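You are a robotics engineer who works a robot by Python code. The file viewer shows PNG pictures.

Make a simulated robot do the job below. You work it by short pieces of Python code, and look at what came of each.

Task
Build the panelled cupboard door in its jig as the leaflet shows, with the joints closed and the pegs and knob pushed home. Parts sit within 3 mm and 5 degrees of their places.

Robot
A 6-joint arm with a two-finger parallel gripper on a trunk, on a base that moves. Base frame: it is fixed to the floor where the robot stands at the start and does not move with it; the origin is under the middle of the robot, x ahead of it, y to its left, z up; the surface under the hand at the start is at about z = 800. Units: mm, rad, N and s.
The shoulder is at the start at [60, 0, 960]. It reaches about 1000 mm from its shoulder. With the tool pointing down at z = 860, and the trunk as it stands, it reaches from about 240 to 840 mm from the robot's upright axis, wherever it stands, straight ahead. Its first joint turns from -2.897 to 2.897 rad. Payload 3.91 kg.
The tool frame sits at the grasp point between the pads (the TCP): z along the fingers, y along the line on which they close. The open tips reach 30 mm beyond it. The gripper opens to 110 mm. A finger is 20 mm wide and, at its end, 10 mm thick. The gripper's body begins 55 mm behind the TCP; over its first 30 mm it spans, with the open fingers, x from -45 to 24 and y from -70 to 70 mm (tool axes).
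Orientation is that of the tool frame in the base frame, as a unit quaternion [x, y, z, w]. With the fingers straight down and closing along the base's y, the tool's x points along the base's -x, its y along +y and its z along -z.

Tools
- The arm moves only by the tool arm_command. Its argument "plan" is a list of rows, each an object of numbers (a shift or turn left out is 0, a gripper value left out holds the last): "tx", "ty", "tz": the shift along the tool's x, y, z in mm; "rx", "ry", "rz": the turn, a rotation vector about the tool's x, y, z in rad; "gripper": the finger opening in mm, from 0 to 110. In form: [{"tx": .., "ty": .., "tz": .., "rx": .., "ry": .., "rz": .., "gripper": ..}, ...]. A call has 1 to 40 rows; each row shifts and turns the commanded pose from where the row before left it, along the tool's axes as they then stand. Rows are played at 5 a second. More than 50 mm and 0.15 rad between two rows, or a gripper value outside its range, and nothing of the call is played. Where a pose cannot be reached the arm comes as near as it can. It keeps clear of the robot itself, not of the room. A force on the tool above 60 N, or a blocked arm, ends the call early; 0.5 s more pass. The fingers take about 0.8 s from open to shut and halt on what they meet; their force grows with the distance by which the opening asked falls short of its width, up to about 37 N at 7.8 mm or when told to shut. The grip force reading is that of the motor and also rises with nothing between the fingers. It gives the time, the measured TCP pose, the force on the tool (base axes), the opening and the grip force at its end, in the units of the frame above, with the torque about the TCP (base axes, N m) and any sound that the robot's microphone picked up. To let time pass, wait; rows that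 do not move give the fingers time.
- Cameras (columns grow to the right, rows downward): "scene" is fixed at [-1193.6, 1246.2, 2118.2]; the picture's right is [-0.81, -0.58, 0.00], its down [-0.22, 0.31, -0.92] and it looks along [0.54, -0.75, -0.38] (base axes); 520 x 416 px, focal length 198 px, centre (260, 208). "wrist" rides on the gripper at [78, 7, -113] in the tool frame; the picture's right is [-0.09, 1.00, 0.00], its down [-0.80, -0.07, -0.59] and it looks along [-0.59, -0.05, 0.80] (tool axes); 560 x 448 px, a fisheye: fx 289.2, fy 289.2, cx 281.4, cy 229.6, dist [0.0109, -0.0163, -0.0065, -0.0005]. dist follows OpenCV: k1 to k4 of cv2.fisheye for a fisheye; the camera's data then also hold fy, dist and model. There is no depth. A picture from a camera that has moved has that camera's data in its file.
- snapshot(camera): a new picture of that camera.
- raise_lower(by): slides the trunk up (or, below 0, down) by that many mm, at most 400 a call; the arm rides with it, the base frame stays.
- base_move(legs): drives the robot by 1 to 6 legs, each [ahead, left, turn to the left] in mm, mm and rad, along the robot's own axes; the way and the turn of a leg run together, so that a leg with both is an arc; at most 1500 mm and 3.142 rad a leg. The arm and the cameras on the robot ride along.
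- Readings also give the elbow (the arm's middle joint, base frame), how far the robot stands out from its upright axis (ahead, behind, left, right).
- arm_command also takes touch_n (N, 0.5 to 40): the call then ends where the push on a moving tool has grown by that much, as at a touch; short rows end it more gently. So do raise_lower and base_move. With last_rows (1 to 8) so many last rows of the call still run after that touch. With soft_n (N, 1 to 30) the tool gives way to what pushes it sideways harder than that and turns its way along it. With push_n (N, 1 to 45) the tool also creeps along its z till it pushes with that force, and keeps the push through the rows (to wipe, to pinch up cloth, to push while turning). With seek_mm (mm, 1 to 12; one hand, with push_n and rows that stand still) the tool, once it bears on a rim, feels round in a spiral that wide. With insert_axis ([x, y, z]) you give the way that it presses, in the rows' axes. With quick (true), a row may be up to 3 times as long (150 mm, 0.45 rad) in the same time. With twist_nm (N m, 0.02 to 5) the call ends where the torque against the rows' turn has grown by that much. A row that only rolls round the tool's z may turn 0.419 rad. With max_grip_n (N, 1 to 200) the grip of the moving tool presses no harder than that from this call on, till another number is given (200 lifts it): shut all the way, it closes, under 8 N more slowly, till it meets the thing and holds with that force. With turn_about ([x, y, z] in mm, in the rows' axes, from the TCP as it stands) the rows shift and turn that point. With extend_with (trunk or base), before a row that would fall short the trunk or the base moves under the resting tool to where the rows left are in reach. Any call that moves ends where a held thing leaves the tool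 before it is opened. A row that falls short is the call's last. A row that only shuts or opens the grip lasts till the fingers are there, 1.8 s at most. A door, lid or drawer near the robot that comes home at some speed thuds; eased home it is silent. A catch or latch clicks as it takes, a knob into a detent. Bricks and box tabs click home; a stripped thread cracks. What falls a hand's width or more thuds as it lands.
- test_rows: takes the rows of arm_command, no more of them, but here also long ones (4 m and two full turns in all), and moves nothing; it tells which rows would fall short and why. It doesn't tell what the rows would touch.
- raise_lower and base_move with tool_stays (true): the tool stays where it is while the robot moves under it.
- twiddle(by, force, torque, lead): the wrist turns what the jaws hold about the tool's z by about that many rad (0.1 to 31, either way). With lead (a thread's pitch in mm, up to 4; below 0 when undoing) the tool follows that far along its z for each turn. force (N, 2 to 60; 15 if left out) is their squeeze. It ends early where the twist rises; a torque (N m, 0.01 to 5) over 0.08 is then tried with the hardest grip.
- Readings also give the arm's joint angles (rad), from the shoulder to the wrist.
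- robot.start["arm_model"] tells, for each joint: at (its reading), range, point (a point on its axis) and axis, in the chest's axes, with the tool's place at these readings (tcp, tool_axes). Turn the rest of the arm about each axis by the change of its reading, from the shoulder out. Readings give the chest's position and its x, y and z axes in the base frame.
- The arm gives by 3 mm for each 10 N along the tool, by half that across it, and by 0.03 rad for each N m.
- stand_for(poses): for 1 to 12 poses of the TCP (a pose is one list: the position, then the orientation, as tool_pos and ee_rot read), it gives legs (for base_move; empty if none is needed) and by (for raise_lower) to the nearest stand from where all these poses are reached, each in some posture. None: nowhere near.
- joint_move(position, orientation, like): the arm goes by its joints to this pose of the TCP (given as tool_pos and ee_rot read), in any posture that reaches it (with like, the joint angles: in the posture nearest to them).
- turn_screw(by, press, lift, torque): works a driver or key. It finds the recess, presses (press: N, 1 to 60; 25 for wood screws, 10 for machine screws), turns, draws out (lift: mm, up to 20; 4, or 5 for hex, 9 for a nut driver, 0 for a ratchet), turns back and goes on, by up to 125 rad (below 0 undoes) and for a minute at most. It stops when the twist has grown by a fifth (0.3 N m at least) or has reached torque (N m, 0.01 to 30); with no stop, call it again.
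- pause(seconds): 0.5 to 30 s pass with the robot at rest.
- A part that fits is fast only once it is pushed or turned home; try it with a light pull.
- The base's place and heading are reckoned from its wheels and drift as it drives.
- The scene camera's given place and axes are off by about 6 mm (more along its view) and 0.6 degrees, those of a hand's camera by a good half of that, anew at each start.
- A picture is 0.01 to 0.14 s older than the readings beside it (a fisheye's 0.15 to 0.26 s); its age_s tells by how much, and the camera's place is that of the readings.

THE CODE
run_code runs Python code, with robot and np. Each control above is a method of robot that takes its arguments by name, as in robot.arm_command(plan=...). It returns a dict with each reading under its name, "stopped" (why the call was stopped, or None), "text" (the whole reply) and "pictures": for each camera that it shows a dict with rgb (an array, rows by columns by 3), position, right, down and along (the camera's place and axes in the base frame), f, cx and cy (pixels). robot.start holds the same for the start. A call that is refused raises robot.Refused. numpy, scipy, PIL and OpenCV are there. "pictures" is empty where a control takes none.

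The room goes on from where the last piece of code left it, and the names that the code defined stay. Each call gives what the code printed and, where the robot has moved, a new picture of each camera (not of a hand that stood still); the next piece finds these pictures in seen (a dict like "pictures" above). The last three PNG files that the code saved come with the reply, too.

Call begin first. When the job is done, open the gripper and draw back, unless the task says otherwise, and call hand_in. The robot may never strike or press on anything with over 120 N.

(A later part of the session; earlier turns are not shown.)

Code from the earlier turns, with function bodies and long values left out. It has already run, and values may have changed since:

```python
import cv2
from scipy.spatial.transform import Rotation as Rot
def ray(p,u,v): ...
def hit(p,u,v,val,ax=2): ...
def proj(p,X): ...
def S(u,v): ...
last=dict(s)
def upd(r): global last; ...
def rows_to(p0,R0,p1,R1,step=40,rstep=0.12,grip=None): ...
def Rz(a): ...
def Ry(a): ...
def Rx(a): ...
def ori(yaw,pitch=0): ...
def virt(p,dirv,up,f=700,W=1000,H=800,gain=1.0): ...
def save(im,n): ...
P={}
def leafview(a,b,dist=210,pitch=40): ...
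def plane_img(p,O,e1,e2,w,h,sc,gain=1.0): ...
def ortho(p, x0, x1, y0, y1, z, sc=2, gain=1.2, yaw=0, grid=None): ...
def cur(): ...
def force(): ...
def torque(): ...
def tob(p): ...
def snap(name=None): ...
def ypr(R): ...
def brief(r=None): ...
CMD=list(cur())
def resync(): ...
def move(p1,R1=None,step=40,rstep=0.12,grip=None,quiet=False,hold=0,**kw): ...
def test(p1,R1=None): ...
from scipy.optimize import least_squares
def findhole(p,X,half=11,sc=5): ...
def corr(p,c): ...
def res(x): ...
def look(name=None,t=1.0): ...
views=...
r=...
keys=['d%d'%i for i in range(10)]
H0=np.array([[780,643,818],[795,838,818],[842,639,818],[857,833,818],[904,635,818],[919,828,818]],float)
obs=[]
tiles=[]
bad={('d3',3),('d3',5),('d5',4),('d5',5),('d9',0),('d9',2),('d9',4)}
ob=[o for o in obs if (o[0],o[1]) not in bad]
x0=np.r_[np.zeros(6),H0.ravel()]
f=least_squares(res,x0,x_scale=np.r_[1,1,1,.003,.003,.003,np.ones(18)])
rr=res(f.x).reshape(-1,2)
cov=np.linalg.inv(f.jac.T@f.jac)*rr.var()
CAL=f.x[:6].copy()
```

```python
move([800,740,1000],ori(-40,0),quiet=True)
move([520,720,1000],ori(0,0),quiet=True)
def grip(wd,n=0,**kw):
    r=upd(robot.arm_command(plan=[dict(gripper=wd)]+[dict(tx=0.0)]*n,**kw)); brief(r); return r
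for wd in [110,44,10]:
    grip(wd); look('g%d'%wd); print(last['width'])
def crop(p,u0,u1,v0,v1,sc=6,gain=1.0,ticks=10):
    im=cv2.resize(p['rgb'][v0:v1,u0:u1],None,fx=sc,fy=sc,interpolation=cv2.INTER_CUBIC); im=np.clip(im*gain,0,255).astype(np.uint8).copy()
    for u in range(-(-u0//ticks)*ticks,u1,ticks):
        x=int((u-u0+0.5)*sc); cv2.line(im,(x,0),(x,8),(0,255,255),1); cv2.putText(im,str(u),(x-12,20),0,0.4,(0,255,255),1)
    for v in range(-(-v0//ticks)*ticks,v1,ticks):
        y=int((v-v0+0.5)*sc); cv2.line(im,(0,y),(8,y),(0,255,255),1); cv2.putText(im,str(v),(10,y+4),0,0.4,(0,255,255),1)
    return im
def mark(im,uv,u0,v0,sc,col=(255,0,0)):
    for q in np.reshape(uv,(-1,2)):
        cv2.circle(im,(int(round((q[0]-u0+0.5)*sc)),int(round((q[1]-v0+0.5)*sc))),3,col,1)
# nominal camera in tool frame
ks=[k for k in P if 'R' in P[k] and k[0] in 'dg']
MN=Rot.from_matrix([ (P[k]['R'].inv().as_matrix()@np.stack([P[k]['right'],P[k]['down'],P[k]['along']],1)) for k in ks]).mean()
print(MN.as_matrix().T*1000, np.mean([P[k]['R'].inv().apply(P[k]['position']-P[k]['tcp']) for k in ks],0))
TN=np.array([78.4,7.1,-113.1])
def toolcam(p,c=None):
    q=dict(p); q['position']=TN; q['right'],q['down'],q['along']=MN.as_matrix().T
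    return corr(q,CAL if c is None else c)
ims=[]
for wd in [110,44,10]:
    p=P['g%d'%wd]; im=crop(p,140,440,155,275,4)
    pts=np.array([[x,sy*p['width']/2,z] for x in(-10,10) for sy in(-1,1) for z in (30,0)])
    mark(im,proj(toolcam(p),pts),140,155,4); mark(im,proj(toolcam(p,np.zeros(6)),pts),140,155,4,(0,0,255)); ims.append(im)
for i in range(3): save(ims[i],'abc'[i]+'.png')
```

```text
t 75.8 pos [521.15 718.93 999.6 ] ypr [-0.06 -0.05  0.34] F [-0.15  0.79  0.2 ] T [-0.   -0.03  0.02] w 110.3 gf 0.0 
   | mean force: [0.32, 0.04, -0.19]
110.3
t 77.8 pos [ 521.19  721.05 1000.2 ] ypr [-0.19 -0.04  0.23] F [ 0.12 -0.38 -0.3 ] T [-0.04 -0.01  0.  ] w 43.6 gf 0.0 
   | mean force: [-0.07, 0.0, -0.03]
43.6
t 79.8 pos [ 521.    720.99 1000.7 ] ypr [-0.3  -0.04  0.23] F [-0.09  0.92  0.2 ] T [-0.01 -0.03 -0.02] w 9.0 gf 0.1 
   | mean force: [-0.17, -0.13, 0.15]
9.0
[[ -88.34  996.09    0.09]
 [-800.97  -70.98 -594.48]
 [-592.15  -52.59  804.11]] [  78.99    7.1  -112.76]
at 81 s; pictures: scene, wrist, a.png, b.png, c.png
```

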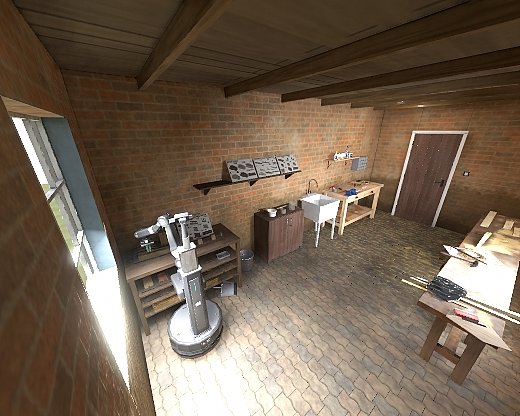

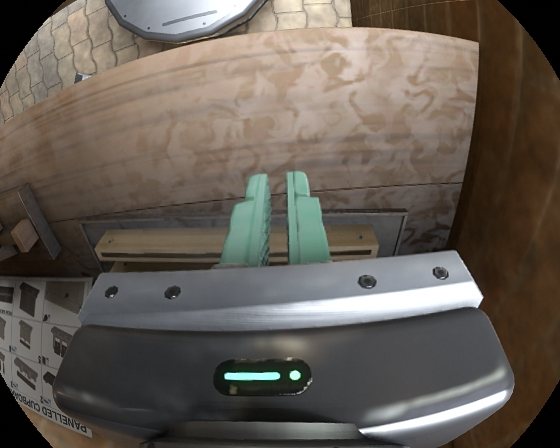

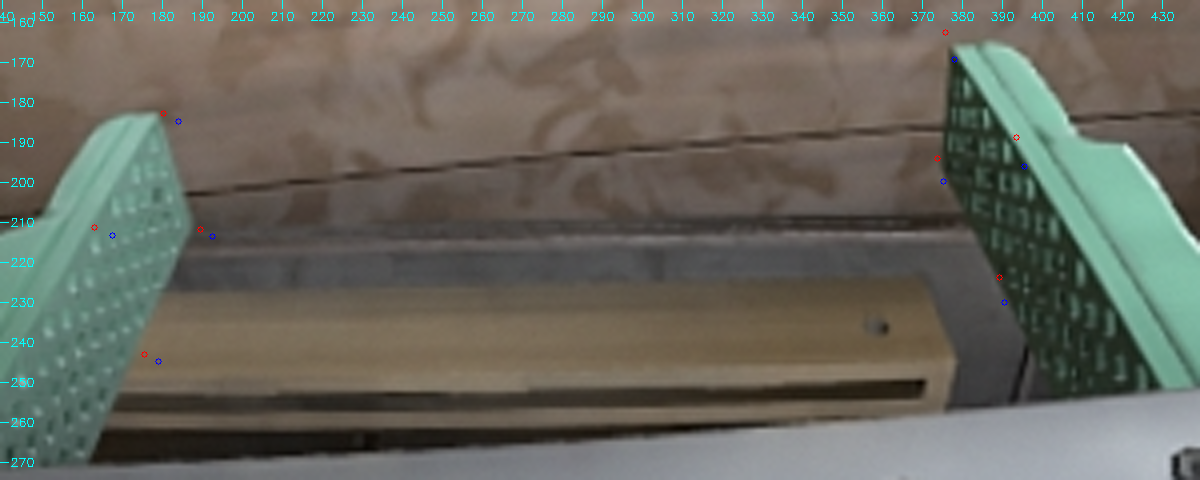

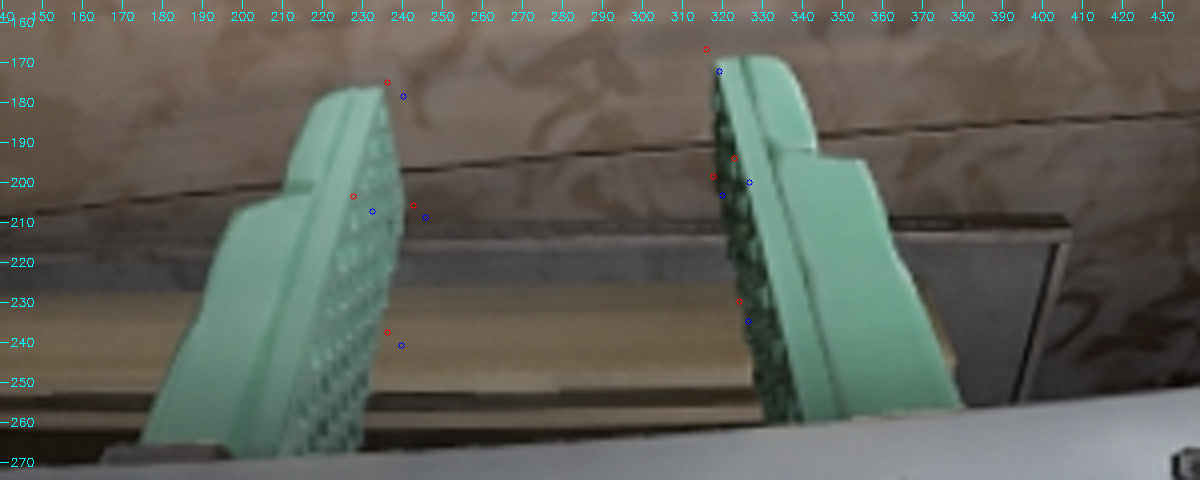

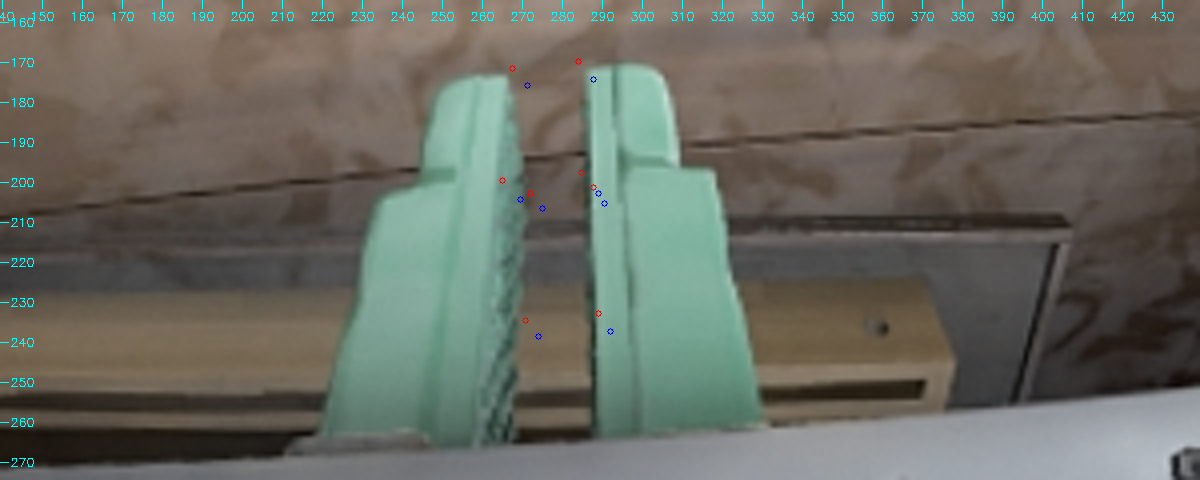

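```python
TN=np.array([78.49,7.1,-112.9])
def toolpose(p):
    # average of the tool reading and the tool pose implied by the camera reading
    Mc=Rot.from_matrix(np.stack([p['right'],p['down'],p['along']],1)); Rc=Mc*MN.inv()
    R=Rot.concatenate([Rc,p['R']]).mean([0.6,0.4])
    t=0.5*(p['tcp']+p['position']-R.apply(TN))
    return t,R
def camat(p,t,R,c=None):
    q=toolcam(p,c); q['position']=t+R.apply(q['position'])
    for k in ['right','down','along']: q[k]=R.apply(q[k])
    q['tcp']=t; q['R']=R
    return q
def C(p,c=None):
    if isinstance(p,str): p=P[p]
    return camat(p,*toolpose(p),c)
fing=[(110.3,1,-1,178.7,182.8),(110.3,-1,-1,187.5,210.5),(110.3,1,1,376.8,165.8),(110.3,-1,1,375.5,197),(43.6,1,-1,235.3,175.8),(43.6,-1,-1,240.5,202),(43.6,1,1,318,168.8),(9,1,-1,266.3,173),(9,1,1,286,171.3)]
def res2(x,mode):
    c=x[:6]; H=x[6:24].reshape(-1,3); hx,tz,dw=x[24:27]; N=x[27:].reshape(-1,6); Q={}
    for k,n in zip(keys,N):
        if mode=='avg': t,R=toolpose(P[k])
        elif mode=='tcp': t,R=P[k]['tcp'],P[k]['R']
        else:
            R=Rot.from_matrix(np.stack([P[k]['right'],P[k]['down'],P[k]['along']],1))*MN.inv(); t=P[k]['position']-R.apply(TN)
        Q[k]=camat(P[k],t+n[:3]*0.5,R*Rot.from_rotvec(n[3:]*0.0015),c)
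    r1=np.concatenate([proj(Q[k],H[j])-uv for k,j,uv,q in ob])/0.25
    tc=toolcam(P['d0'],c)
    r2=np.concatenate([proj(tc,[sx*hx,sy*(wd+dw)/2,tz])-[u,v] for wd,sx,sy,u,v in fing])/0.7
    return np.r_[r1,r2,N.ravel(),(hx-10)/0.7,(tz-30)/1.0,c[:3]/3.5,c[3:]/0.007]
for mode in ['tcp','cam','avg']:
    x0=np.r_[np.zeros(6),H0.ravel(),10,30,0,np.zeros(60)]
    f=least_squares(res2,x0,args=(mode,),x_scale=np.r_[1,1,1,.003,.003,.003,np.ones(81)])
    print(mode,f.cost,f.x[:3],np.degrees(f.x[3:6]),f.x[24:27],f.x[27:].reshape(-1,6).std(0))
print(f.x[6:24].reshape(-1,3)); cov=np.linalg.inv(f.jac.T@f.jac); print(np.sqrt(np.diag(cov))[:3],np.degrees(np.sqrt(np.diag(cov))[3:6]))
CAL=f.x[:6].copy(); HOLES=f.x[6:24].reshape(-1,3).copy(); print(toolcam(P['d0'])['position'])
```

```text
tcp 51.453676090363636 [1.83 1.66 1.81] [-0.15 -0.01  0.06] [ 9.4  29.85  1.65] [1.14 1.06 1.   0.64 0.81 0.44]
cam 41.42060771733571 [1.94 2.03 1.86] [-0.01 -0.03  0.06] [ 9.39 29.91  1.66] [0.91 1.03 0.73 0.43 0.44 0.49]
avg 37.21955139097227 [1.9  1.83 1.86] [-0.08 -0.02  0.06] [ 9.39 29.9   1.65] [0.76 0.67 0.81 0.38 0.53 0.36]
[[780.67 644.11 820.36]
 [794.28 839.08 820.03]
 [842.76 639.69 820.61]
 [856.45 834.86 820.26]
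 [904.88 635.39 820.8 ]
 [918.63 830.41 820.42]]
[0.36 0.56 0.93] [0.09 0.12 0.14]
[  75.76    8.76 -112.49]
at 81 s; pictures: none, as the robot has not moved
```

```python
grip(110)
move([690,800,940],ori(-4,0),quiet=True); look('s1')
move([600,790,930],ori(-4,15),quiet=True); look('s2')
move([600,630,950],ori(-4,15),quiet=True); look('s3')
move([600,480,930],ori(-4,15),quiet=True); look('s4')
move([690,480,940],ori(-4,0),quiet=True); look('s5')
move([715,630,950],ori(-4,-10),quiet=True); look('s6')
save(np.vstack([np.hstack([P[k]['rgb'][:280] for k in ks]) for ks in (['s1','s2'],['s3','s4'],['s5','s6'])]),'a.png')
```

```text
t 82.4 pos [ 521.51  721.05 1000.2 ] ypr [-0.06 -0.23 -0.04] F [-0.19  0.25  0.5 ] T [-0.05 -0.02 -0.01] w 109.8 gf 0.0 
   | mean force: [0.07, -0.04, -0.12]
at 97 s; pictures: scene, wrist, a.png
```

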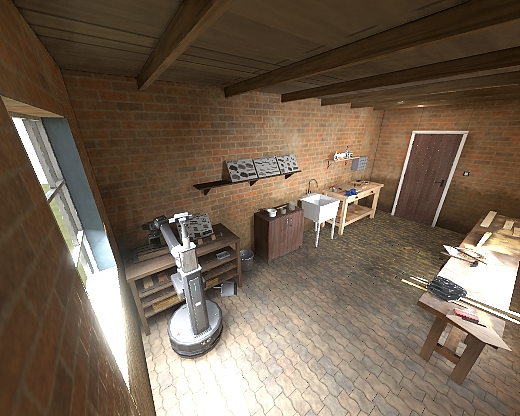

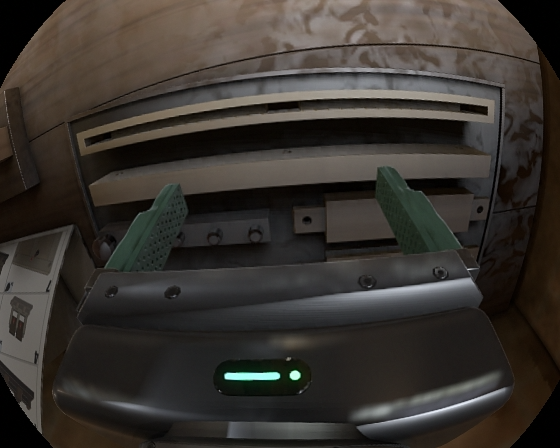

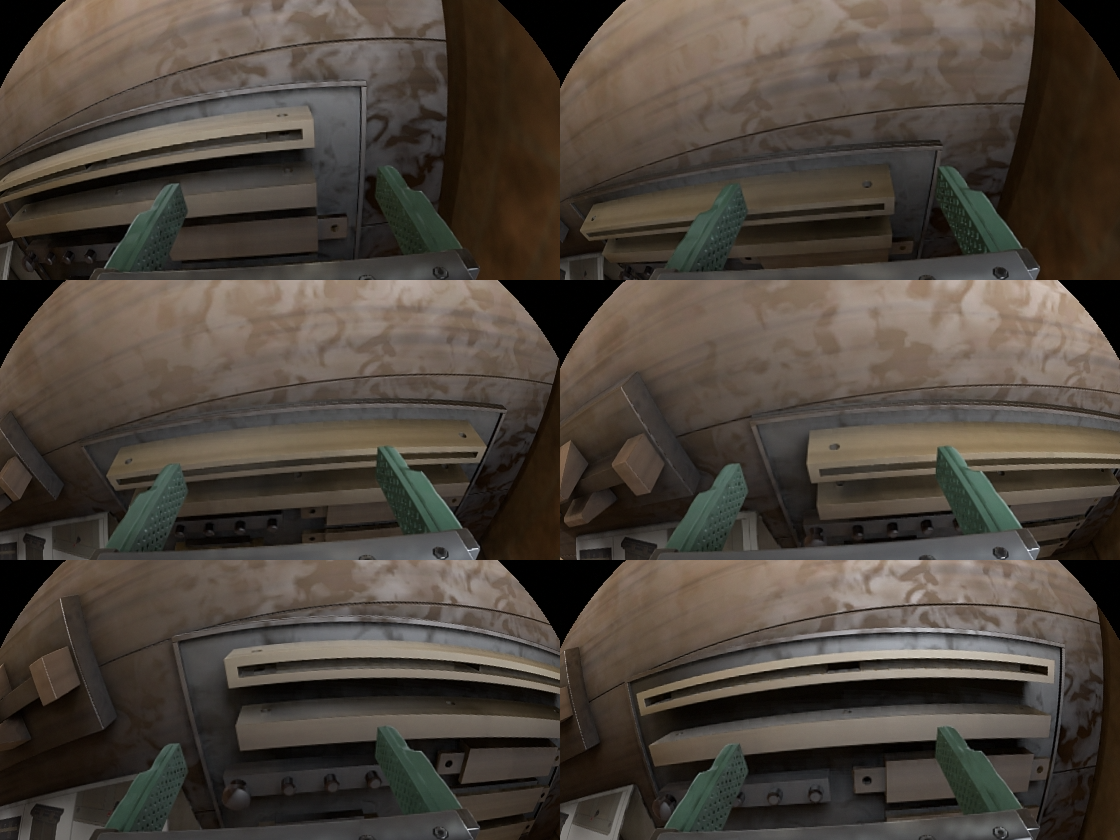

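```python
TY=-4.0
def T(a,b,z): return Rz(TY).apply([a,b,z])
def Ti(X): return Rz(-TY).apply(X)
print(Ti(HOLES))
def ticks(im,xs,ys,sc,x1,y1,grid):
    pass
def front(p,x,y0,y1,z0,z1,sc=3,gain=1.2,yaw=0,grid=10):
    e1=Rz(yaw).apply([0,-1,0]); O=Rz(yaw).apply([x,y1,z1])
    im=plane_img(p,O,e1,np.array([0,0,-1.]),y1-y0,z1-z0,sc,gain).copy()
    for z in range(int(np.ceil(z0/grid)*grid),int(z1)+1,grid):
        vv=int(round((z1-z)*sc)); cv2.line(im,(0,vv),(12,vv),(0,255,255),1); cv2.putText(im,str(z),(14,vv+4),0,0.4,(0,255,255),1)
    for y in range(int(np.ceil(y0/grid)*grid),int(y1)+1,grid):
        uu=int(round((y1-y)*sc)); cv2.line(im,(uu,0),(uu,12),(0,255,255),1); cv2.putText(im,str(y),(uu-12,24),0,0.4,(0,255,255),1)
    return im
A=np.hstack([np.vstack([ortho(C(k),600,700,790,890,849,4,1.3,TY,10) for k in ks]) for ks in (['s1','s2'],['s6','d9'],['d1','d8'])])
B=np.hstack([np.vstack([ortho(C(k),600,700,470,570,849,4,1.3,TY,10) for k in ks]) for ks in (['s4','s5'],['s6','s3'])])
save(A,'a.png'); save(B,'b.png')
```

```text
[[733.84 697.   820.36]
 [733.81 892.44 820.03]
 [796.09 696.92 820.61]
 [796.13 892.57 820.26]
 [858.35 696.96 820.8 ]
 [858.47 892.46 820.42]]
at 97 s; pictures: a.png, b.png
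```

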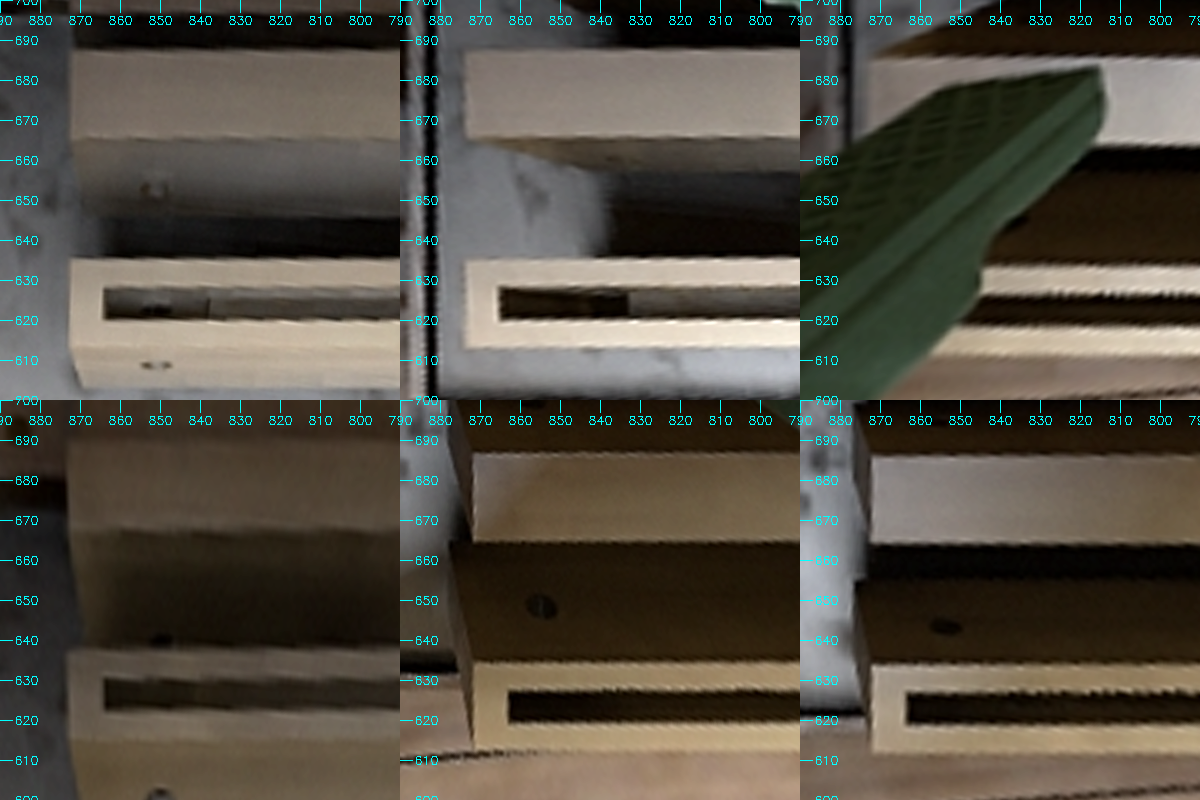

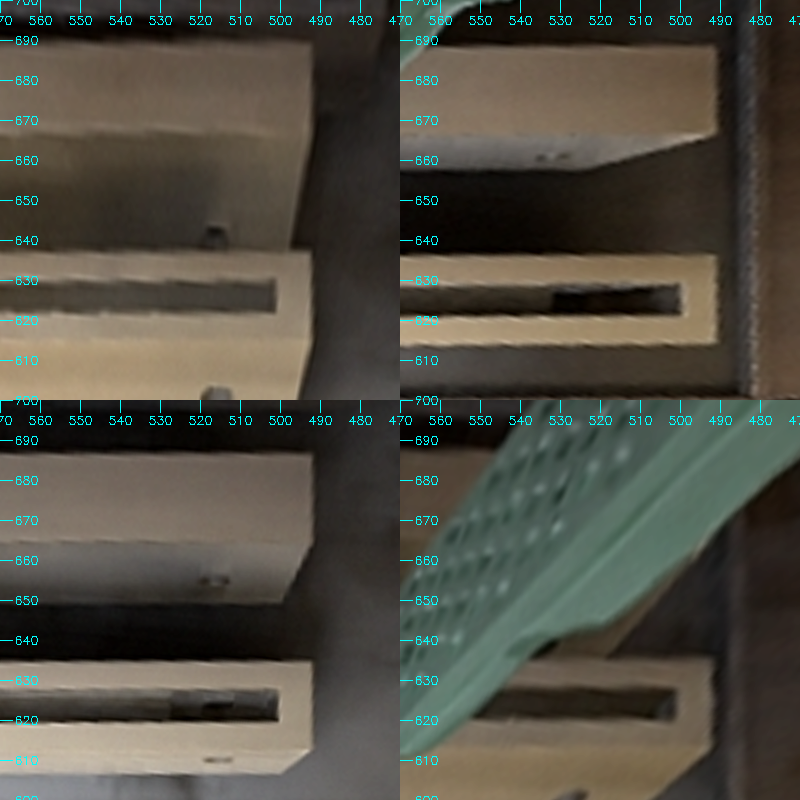

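```python
move([600,400,1020],ori(-4,0),quiet=True)
for k,(pp,o) in {'j1':([630,260,970],(0,-5)),'j2':([640,100,1000],(0,-10)),'j3':([630,-40,970],(0,-5)),'j4':([530,-30,960],(0,20)),'j5':([520,100,990],(0,20)),'j6':([530,250,960],(0,20))}.items():
    move(pp,ori(*o),quiet=True); look(k)
save(np.vstack([np.hstack([P[k]['rgb'][:280] for k in ks]) for ks in (['j1','j2'],['j3','j4'],['j5','j6'])]),'a.png')
save(ortho(C('j2'),490,710,-160,360,850,2.5,1.5,0,20),'b.png')
```

```text
at 114 s; pictures: scene, wrist, a.png, b.png
```

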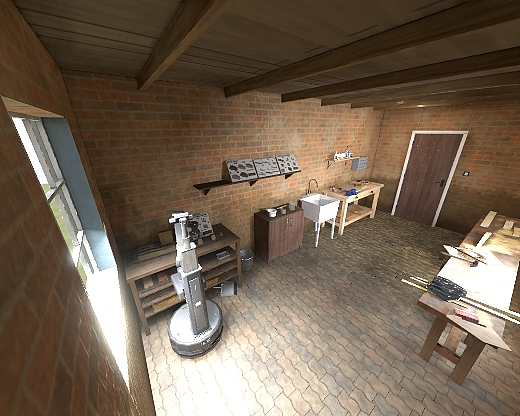

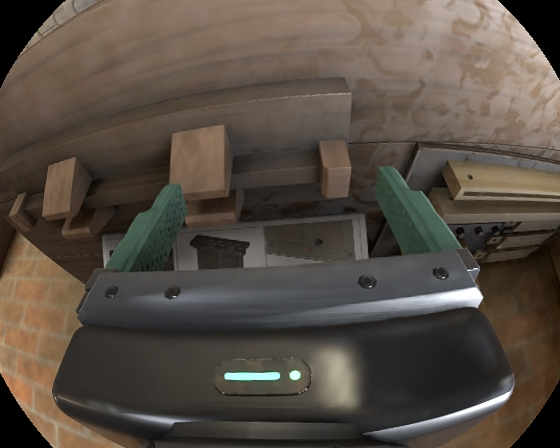

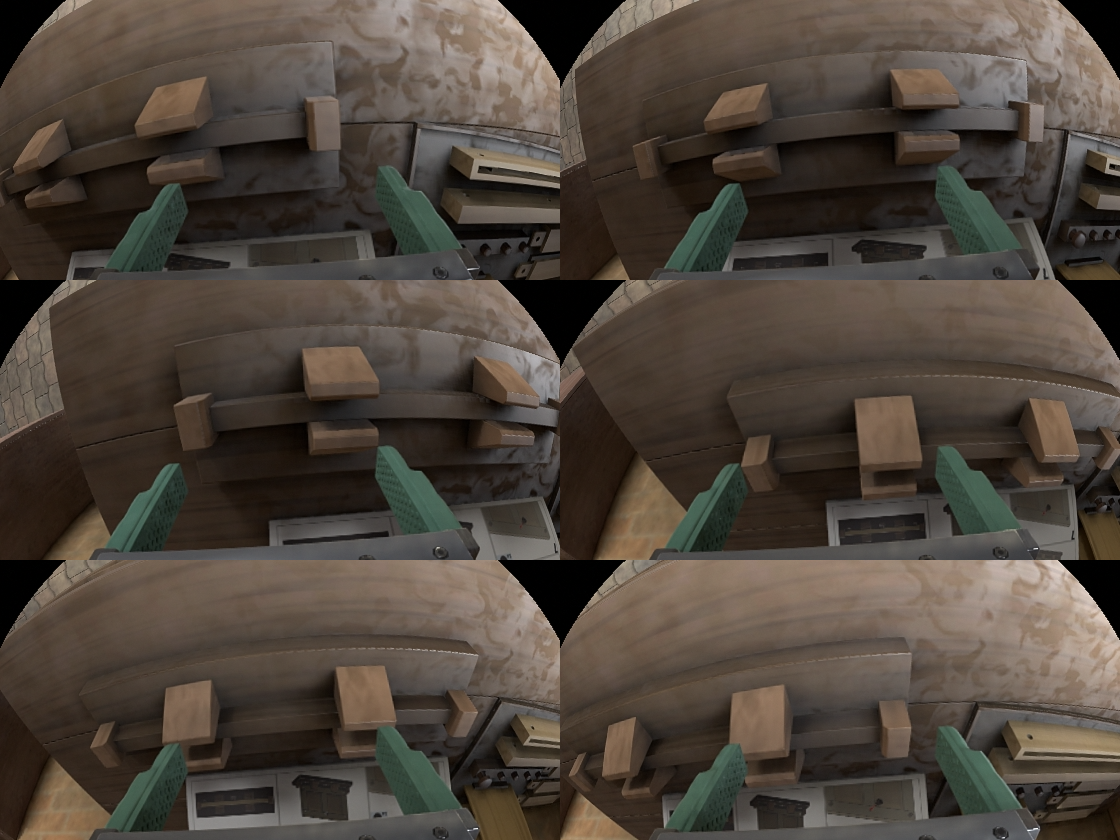

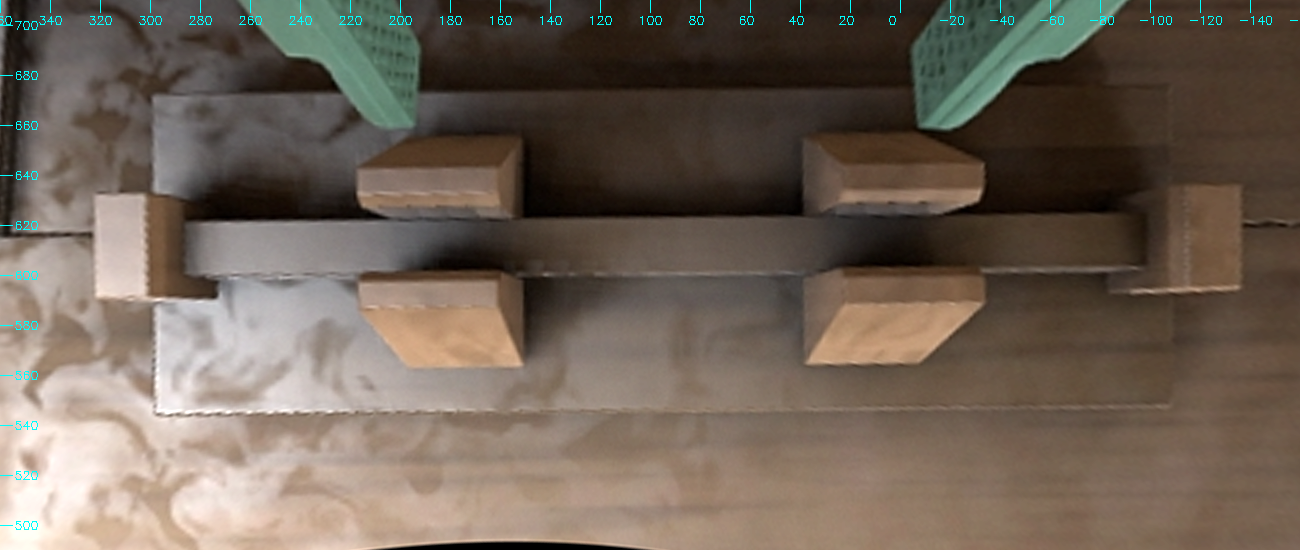

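```python
A=np.vstack([ortho(C(k),560,670,130,330,875,4,1.6,0,10) for k in ['j1','j6']]); A2=np.vstack([ortho(C(k),560,670,130,330,875,4,1.6,0,10) for k in ['j2','j5']])
save(np.hstack([A,A2]),'a.png')
A=np.vstack([ortho(C(k),560,670,-140,60,875,4,1.9,0,10) for k in ['j3','j4']]); A2=np.vstack([ortho(C(k),560,670,-140,60,875,4,1.9,0,10) for k in ['j2','j5']])
save(np.hstack([A,A2]),'b.png')
for k in ['j1','j2','j3','j4','j5','j6']: print(k,C(k)['position'])
```

```text
j1 [ 566.37  270.14 1087.19]
j2 [ 585.64  108.25 1123.04]
j3 [ 563.67  -33.06 1086.58]
j4 [ 420.02  -21.06 1038.5 ]
j5 [ 408.8   107.74 1067.27]
j6 [ 420.8   259.47 1038.81]
at 114 s; pictures: a.png, b.png
```

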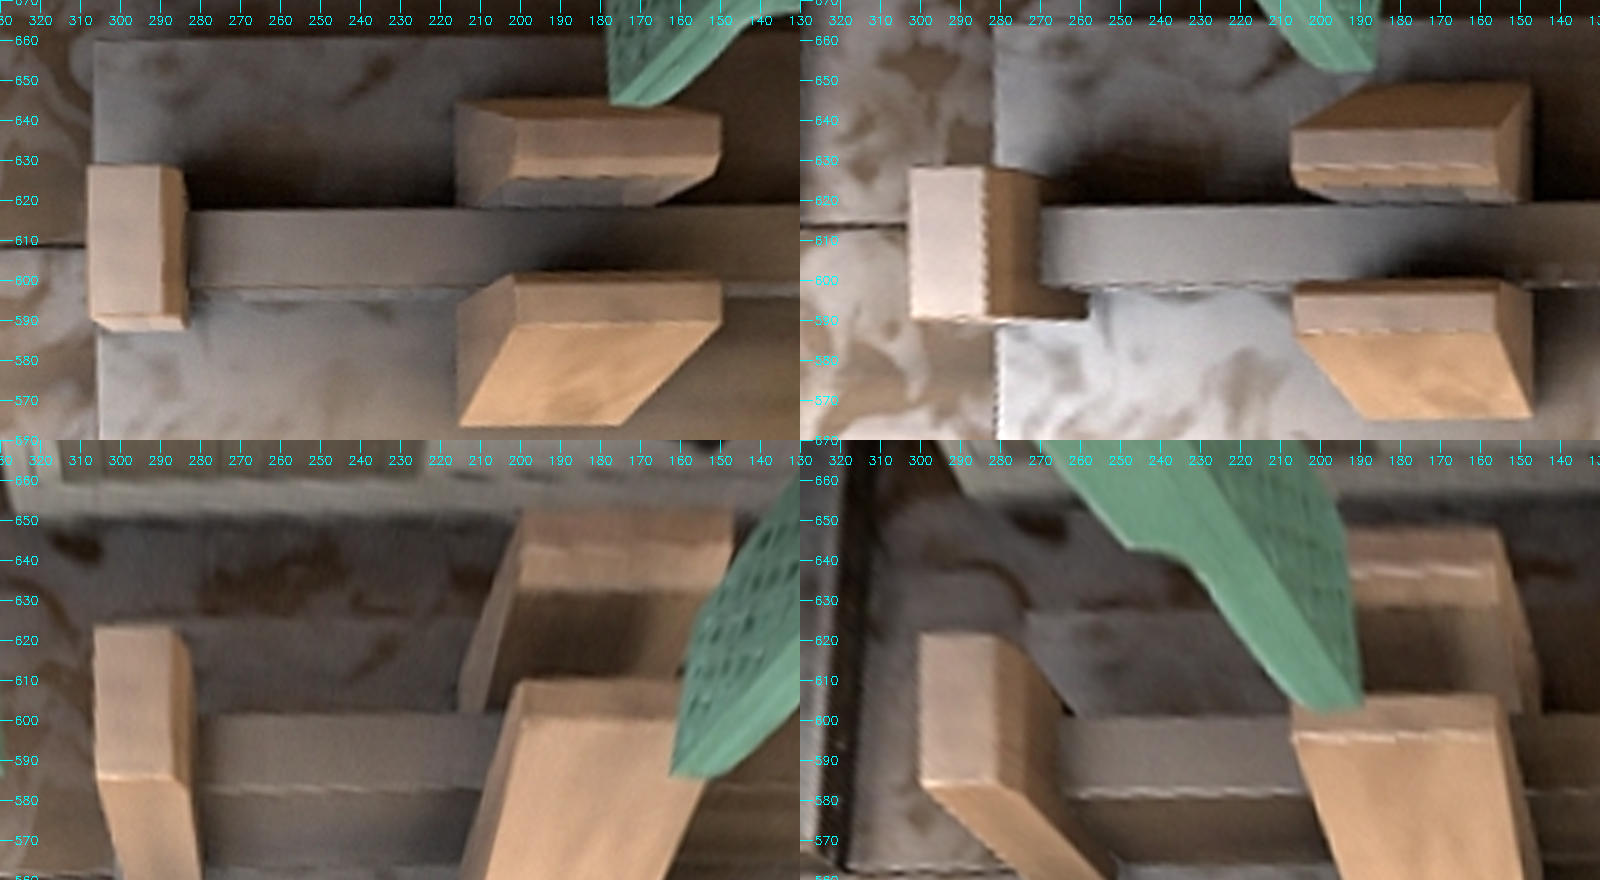

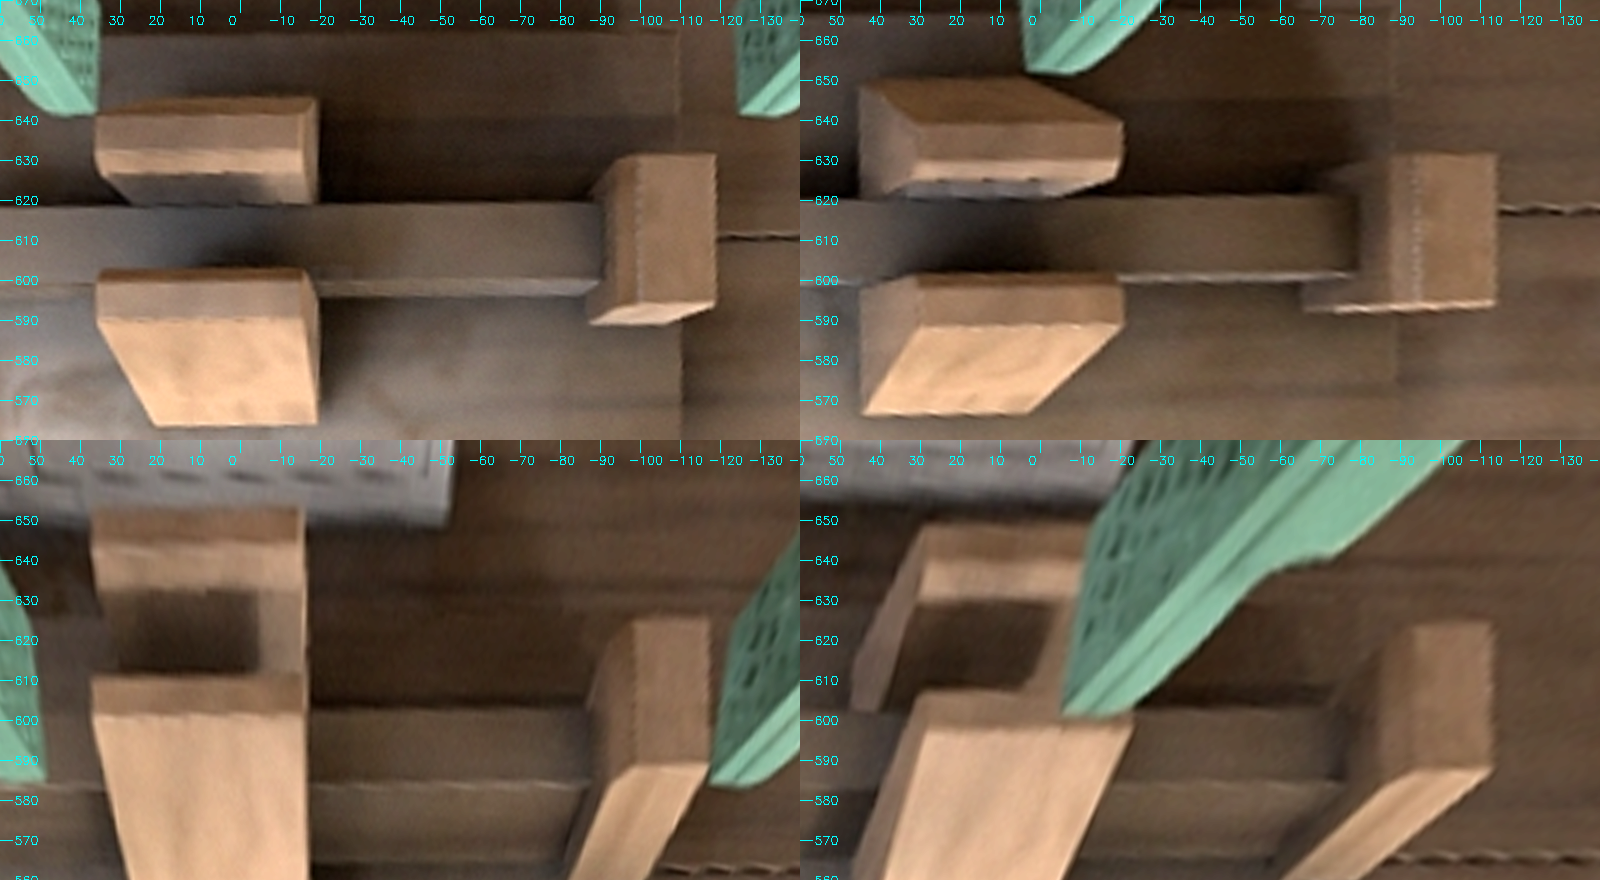

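```python
def tri(lst):
    A=np.zeros((3,3)); b=np.zeros(3); L=[]
    for k,X in lst:
        o=C(k)['position']; d=np.array(X,float)-o; d/=np.linalg.norm(d); M=np.eye(3)-np.outer(d,d); A+=M; b+=M@o; L.append((M,o))
    X=np.linalg.solve(A,b); return X,np.array([np.linalg.norm(M@(X-o)) for M,o in L])
def px(k,x,y,u1): 
    return (k,[670-(y%440)/4,u1-(x%800)/4,875])
pts={'Lstop of':[px('j1',88,166,330),px('j6',95,627,330),px('j2',909,168,330),px('j5',920,633,330)],
'Lstop in':[px('j1',162,314,330),px('j6',172,778,330),px('j2',987,318,330),px('j5',995,782,330)],
'Lstop if':[px('j1',162,166,330),px('j6',170,627,330),px('j2',985,168,330),px('j5',993,633,330)],
'Rstop of':[px('j3',716,154,60),px('j4',709,616,60),px('j2',1495,153,60),px('j5',1492,621,60)],
'Rstop in':[px('j3',640,304,60),px('j4',636,764,60),px('j2',1418,303,60),px('j5',1415,769,60)],
'Rstop if':[px('j3',638,156,60),px('j4',634,616,60),px('j2',1417,154,60),px('j5',1412,622,60)],
'FLjaw top front L':[px('j1',511,327,330),px('j6',515,720,330),px('j2',1295,333,330),px('j5',1293,739,330)],
'FRjaw top front L':[px('j3',96,319,60),px('j4',94,714,60),px('j2',918,325,60),px('j5',922,728,60)],
'FRjaw top front R':[px('j3',304,318,60),px('j4',303,712,60),px('j2',1123,323,60),px('j5',1132,727,60)],
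'BRjaw top inner L':[px('j3',96,150,60),px('j4',92,547,60),px('j2',918,159,60),px('j5',922,563,60)],
'BRjaw chamfer low L':[px('j3',99,172,60),px('j4',98,593,60),px('j2',921,180,60),px('j5',921,603,60)],
'BLjaw top inner L':[px('j1',513,157,330),px('j6',518,549,330),px('j2',1292,168,330)],
'BLjaw chamfer low L':[px('j1',510,178,330),px('j6',513,594,330),px('j2',1293,187,330)],
}
for n,l in pts.items(): print(n,*tri(l))
```

```text
Lstop of [630.05 308.17 868.32] [1.06 0.94 0.9  1.06]
Lstop in [591.76 288.8  867.67] [1.49 1.02 1.15 0.7 ]
Lstop if [630.06 288.94 868.26] [1.22 1.05 0.93 0.83]
Rstop of [ 633.43 -121.15  868.03] [0.67 0.86 0.91 0.63]
Rstop in [ 594.95 -101.68  867.84] [0.56 1.07 1.11 0.41]
Rstop if [ 633.25 -101.15  867.88] [0.56 1.11 0.91 0.57]
FLjaw top front L [587.77 203.83 883.46] [1.13 2.21 1.37 1.29]
FRjaw top front L [589.01  33.12 884.91] [0.34 1.06 0.6  0.6 ]
FRjaw top front R [589.24 -16.25 885.09] [0.56 1.03 0.67 0.69]
BRjaw top inner L [628.96  33.22 884.51] [0.55 0.79 0.47 0.71]
BRjaw chamfer low L [623.95  32.54 881.15] [1.29 0.84 0.81 1.32]
BLjaw top inner L [627.32 204.2  885.22] [0.89 0.97 1.53]
BLjaw chamfer low L [622.95 204.31 881.6 ] [0.77 0.22 0.7 ]
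at 114 s; pictures: none, as the robot has not moved
```

```python
def fix(name=None,t=1.0):
    p=look(name,t); t_,R_=toolpose(p); CMD[0],CMD[1]=t_,R_; return p
def goto(p1,R1=None,name=None,tol=0.8,**kw):
    p1=np.array(p1,float); R1=R1 or CMD[1]
    r=move(p1,R1,quiet=True,**kw)
    if r['stopped']: return None
    p=look(name); t_,R_=toolpose(p); e=t_-p1; er=np.degrees((R_*R1.inv()).as_rotvec())
    if np.linalg.norm(e)>tol or np.linalg.norm(er)>0.25:
        CMD[0],CMD[1]=t_,R_; kw.pop('grip',None); move(p1,R1,quiet=True,**kw); p=look(name); t_,R_=toolpose(p); e=t_-p1; er=np.degrees((R_*R1.inv()).as_rotvec())
    print('at',t_,'err',e,er,'F',force(),'w',last['width'])
    return p
move([600,400,1030],ori(30,0),quiet=True)
G=T(624.2,682.1,851); print(G)
move(G+[0,0,150],ori(86,0),quiet=True,grip=42)
p=goto(G+[0,0,50],ori(86,0),'pre1')
save(ortho(C(p),590,710,540,760,850.5,5,1.3,TY,10),'a.png')
```

```text
[670.26 636.9  851.  ]
at [670.1  637.01 900.14] err [-0.16  0.12 -0.86] [-0.15  0.04  0.26] F [ 0.45  0.88 -0.8 ] w 41.4
at 123 s; pictures: scene, wrist, a.png
```

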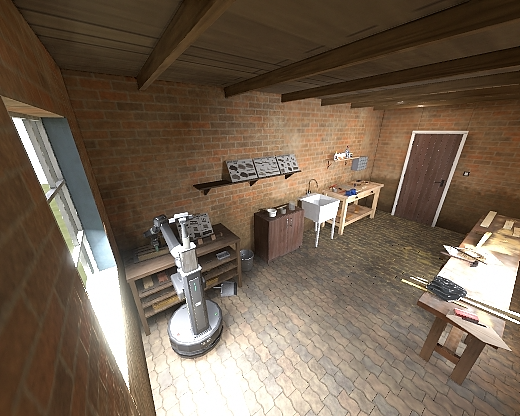

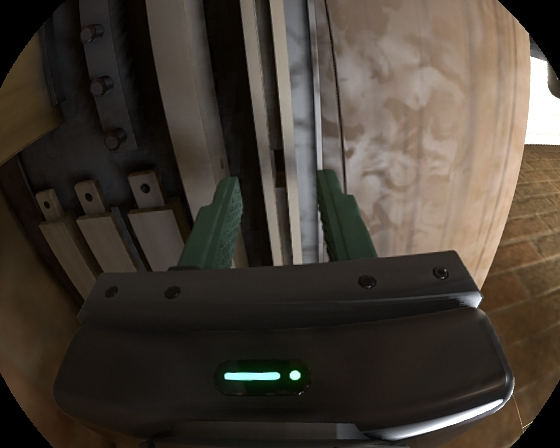

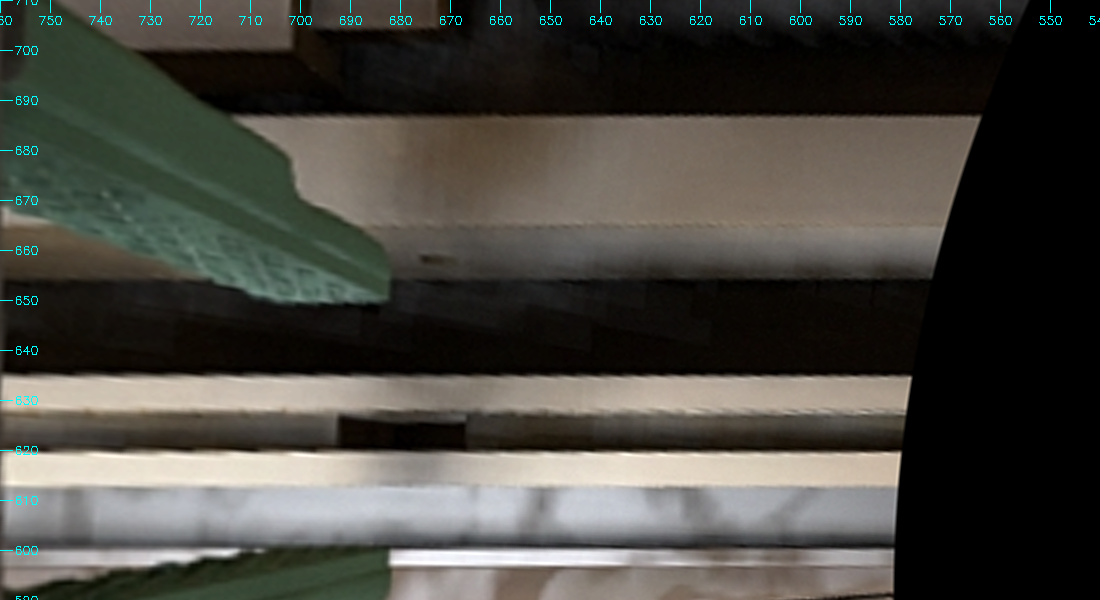

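```python
G=T(623.9,682.1,850)
r=move(G,ori(86,0),step=10,touch_n=6)
if not r['stopped']:
    p=look('g1a'); print(toolpose(p)[0]-G)
    grip(0,2); p=look('g1b'); print(toolpose(p)[0]-G); brief()
    r=move(G+[0,0,25],step=8); p=look('g1c'); brief()
```

```text
t 125.4 pos [671.22 637.94 849.6 ] ypr [86.14 -0.19  0.13] F [ 0.28 -0.54  0.4 ] T [0.01 0.01 0.01] w 41.4 gf 0.0 
[ 0.7   0.35 -0.57]
t 127.5 pos [671.34 636.93 850.3 ] ypr [86.14 -0.16 -0.03] F [-0.18  0.89  2.7 ] T [-0.21  0.09 -0.04] w 22.0 gf 36.6 
   | mean force: [0.0, 0.32, 1.19]
[ 0.4  -0.18 -0.11]
t 128.6 pos [671.34 636.93 850.3 ] ypr [86.14 -0.16 -0.03] F [-0.89 -0.18  2.6 ] T [-0.27  0.04 -0.08] w 22.0 gf 36.7 
   | mean force: [0.16, 0.34, 2.37]
t 129.8 pos [669.15 636.85 873.8 ] ypr [86.24  0.19 -0.13] F [ 0.35  0.53 -1.6 ] T [-0.02 -0.01  0.  ] w 22.0 gf 37.2 
t 130.8 pos [669.25 636.88 873.6 ] ypr [86.24  0.22 -0.29] F [-0.32  0.   -1.7 ] T [-0.01  0.02 -0.02] w 22.0 gf 36.5 
   | mean force: [0.08, 0.09, -1.54]
at 131 s; pictures: scene, wrist
```

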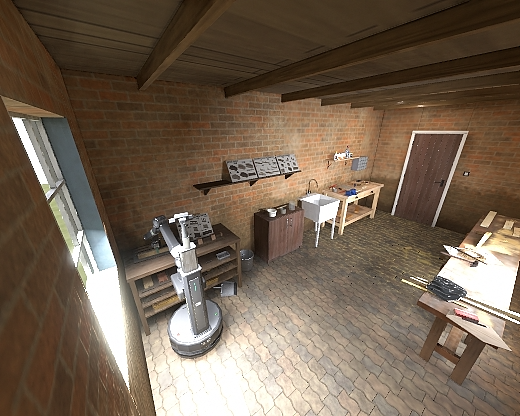

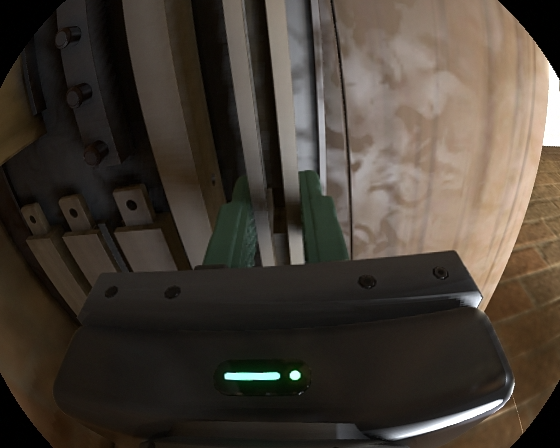

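```python
move(G+[0,0,125],step=25,quiet=True)
JC=np.array([612.5,93.7,856.]); JY=0.47
move(JC+[0,0,120],ori(90+JY,0),step=30,quiet=True)
p=goto(JC+[0,0,82],ori(90+JY,0),'pl1',step=10)
save(np.vstack([ortho(C(p),560,670,-40,200,885,5,1.6,0,10),ortho(C(p),560,670,-40,200,938.5,5,1.6,0,10)]),'a.png')
print(C(p)['position'])
```

```text
at [614.27  93.59 937.12] err [ 1.77 -0.11 -0.88] [0.05 0.18 0.13] F [-0.99 -0.85 -2.3 ] w 22.0
[ 606.64   17.64 1049.58]
at 141 s; pictures: scene, wrist, a.png
```

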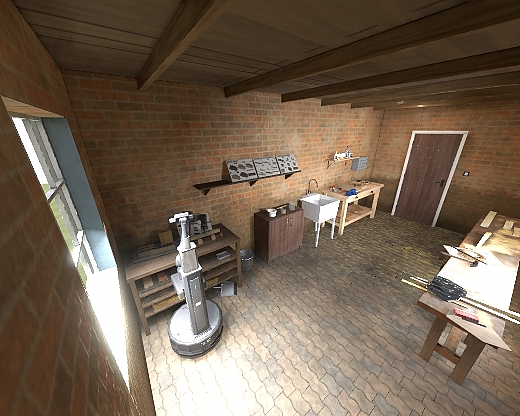

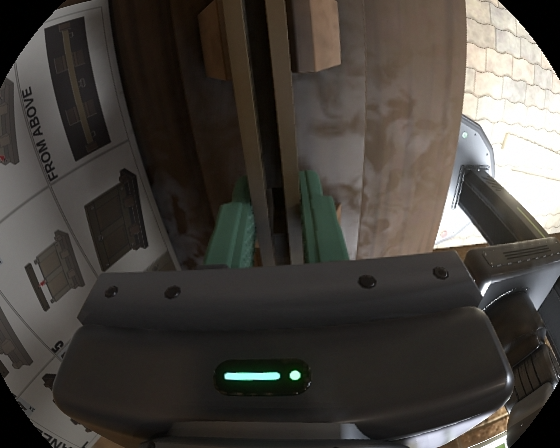

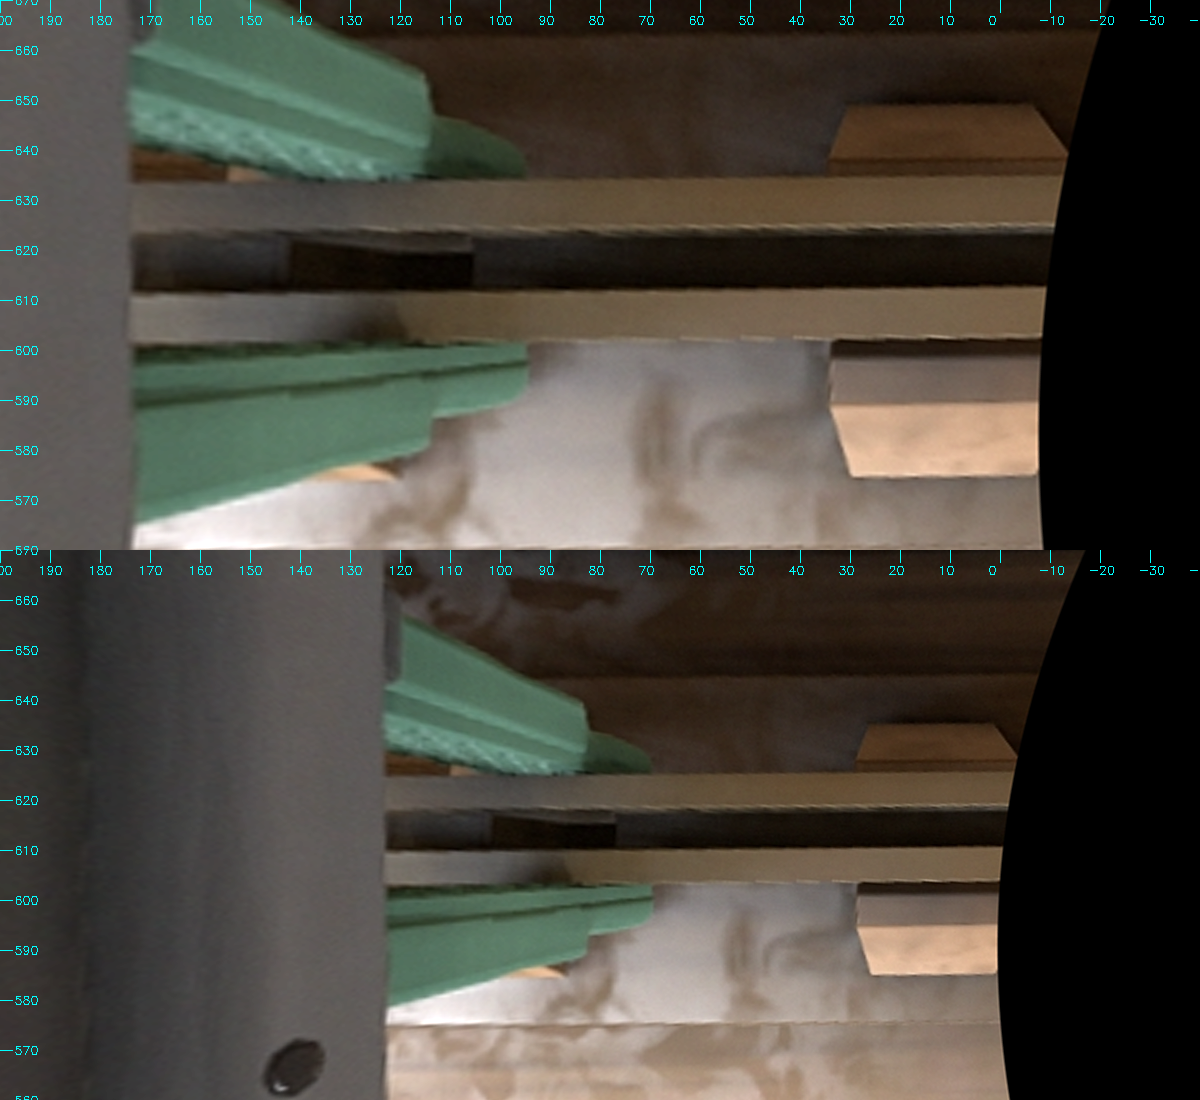

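```python
def rel(d,R1=None,**kw):
    return move(CMD[0]+np.array(d,float),R1,**kw)
rel([-0.8,0,-8],step=4,touch_n=8,hold=2)
for i in range(4):
    r=rel([0,0,-6],step=3,touch_n=8,hold=2)
    if r['stopped']: break
```

```text
t 141.7 pos [611.97  94.75 931.  ] ypr [90.43  0.21 -0.3 ] F [ 0.41  0.34 -1.4 ] T [-0.01 -0.   -0.01] w 22.0 gf 36.9 
   | mean force: [-0.37, 0.08, -1.74]
t 142.7 pos [613.79  92.71 924.9 ] ypr [90.43  0.21 -0.3 ] F [-0.19  0.25 -2.3 ] T [-0.    0.01  0.  ] w 22.0 gf 37.0 
   | mean force: [0.01, 0.13, -1.83]
t 143.7 pos [612.67  91.3  918.7 ] ypr [90.43  0.21 -0.3 ] F [ 0.73 -0.29 -1.6 ] T [ 0.02 -0.    0.01] w 22.0 gf 37.3 
   | mean force: [-0.31, -0.23, -1.61]
t 144.7 pos [612.78  92.59 911.7 ] ypr [90.43  0.21 -0.3 ] F [ 0.36  1.17 -1.9 ] T [-0.03  0.01  0.01] w 22.0 gf 37.6 
   | mean force: [-0.26, -0.08, -1.62]
t 145.9 pos [612.22  93.35 906.1 ] ypr [90.43  0.21 -0.3 ] F [-0.41 -0.34 -1.5 ] T [0. 0. 0.] w 22.0 gf 37.1 
   | mean force: [-0.25, 0.37, -1.79]
at 146 s; pictures: scene, wrist
```

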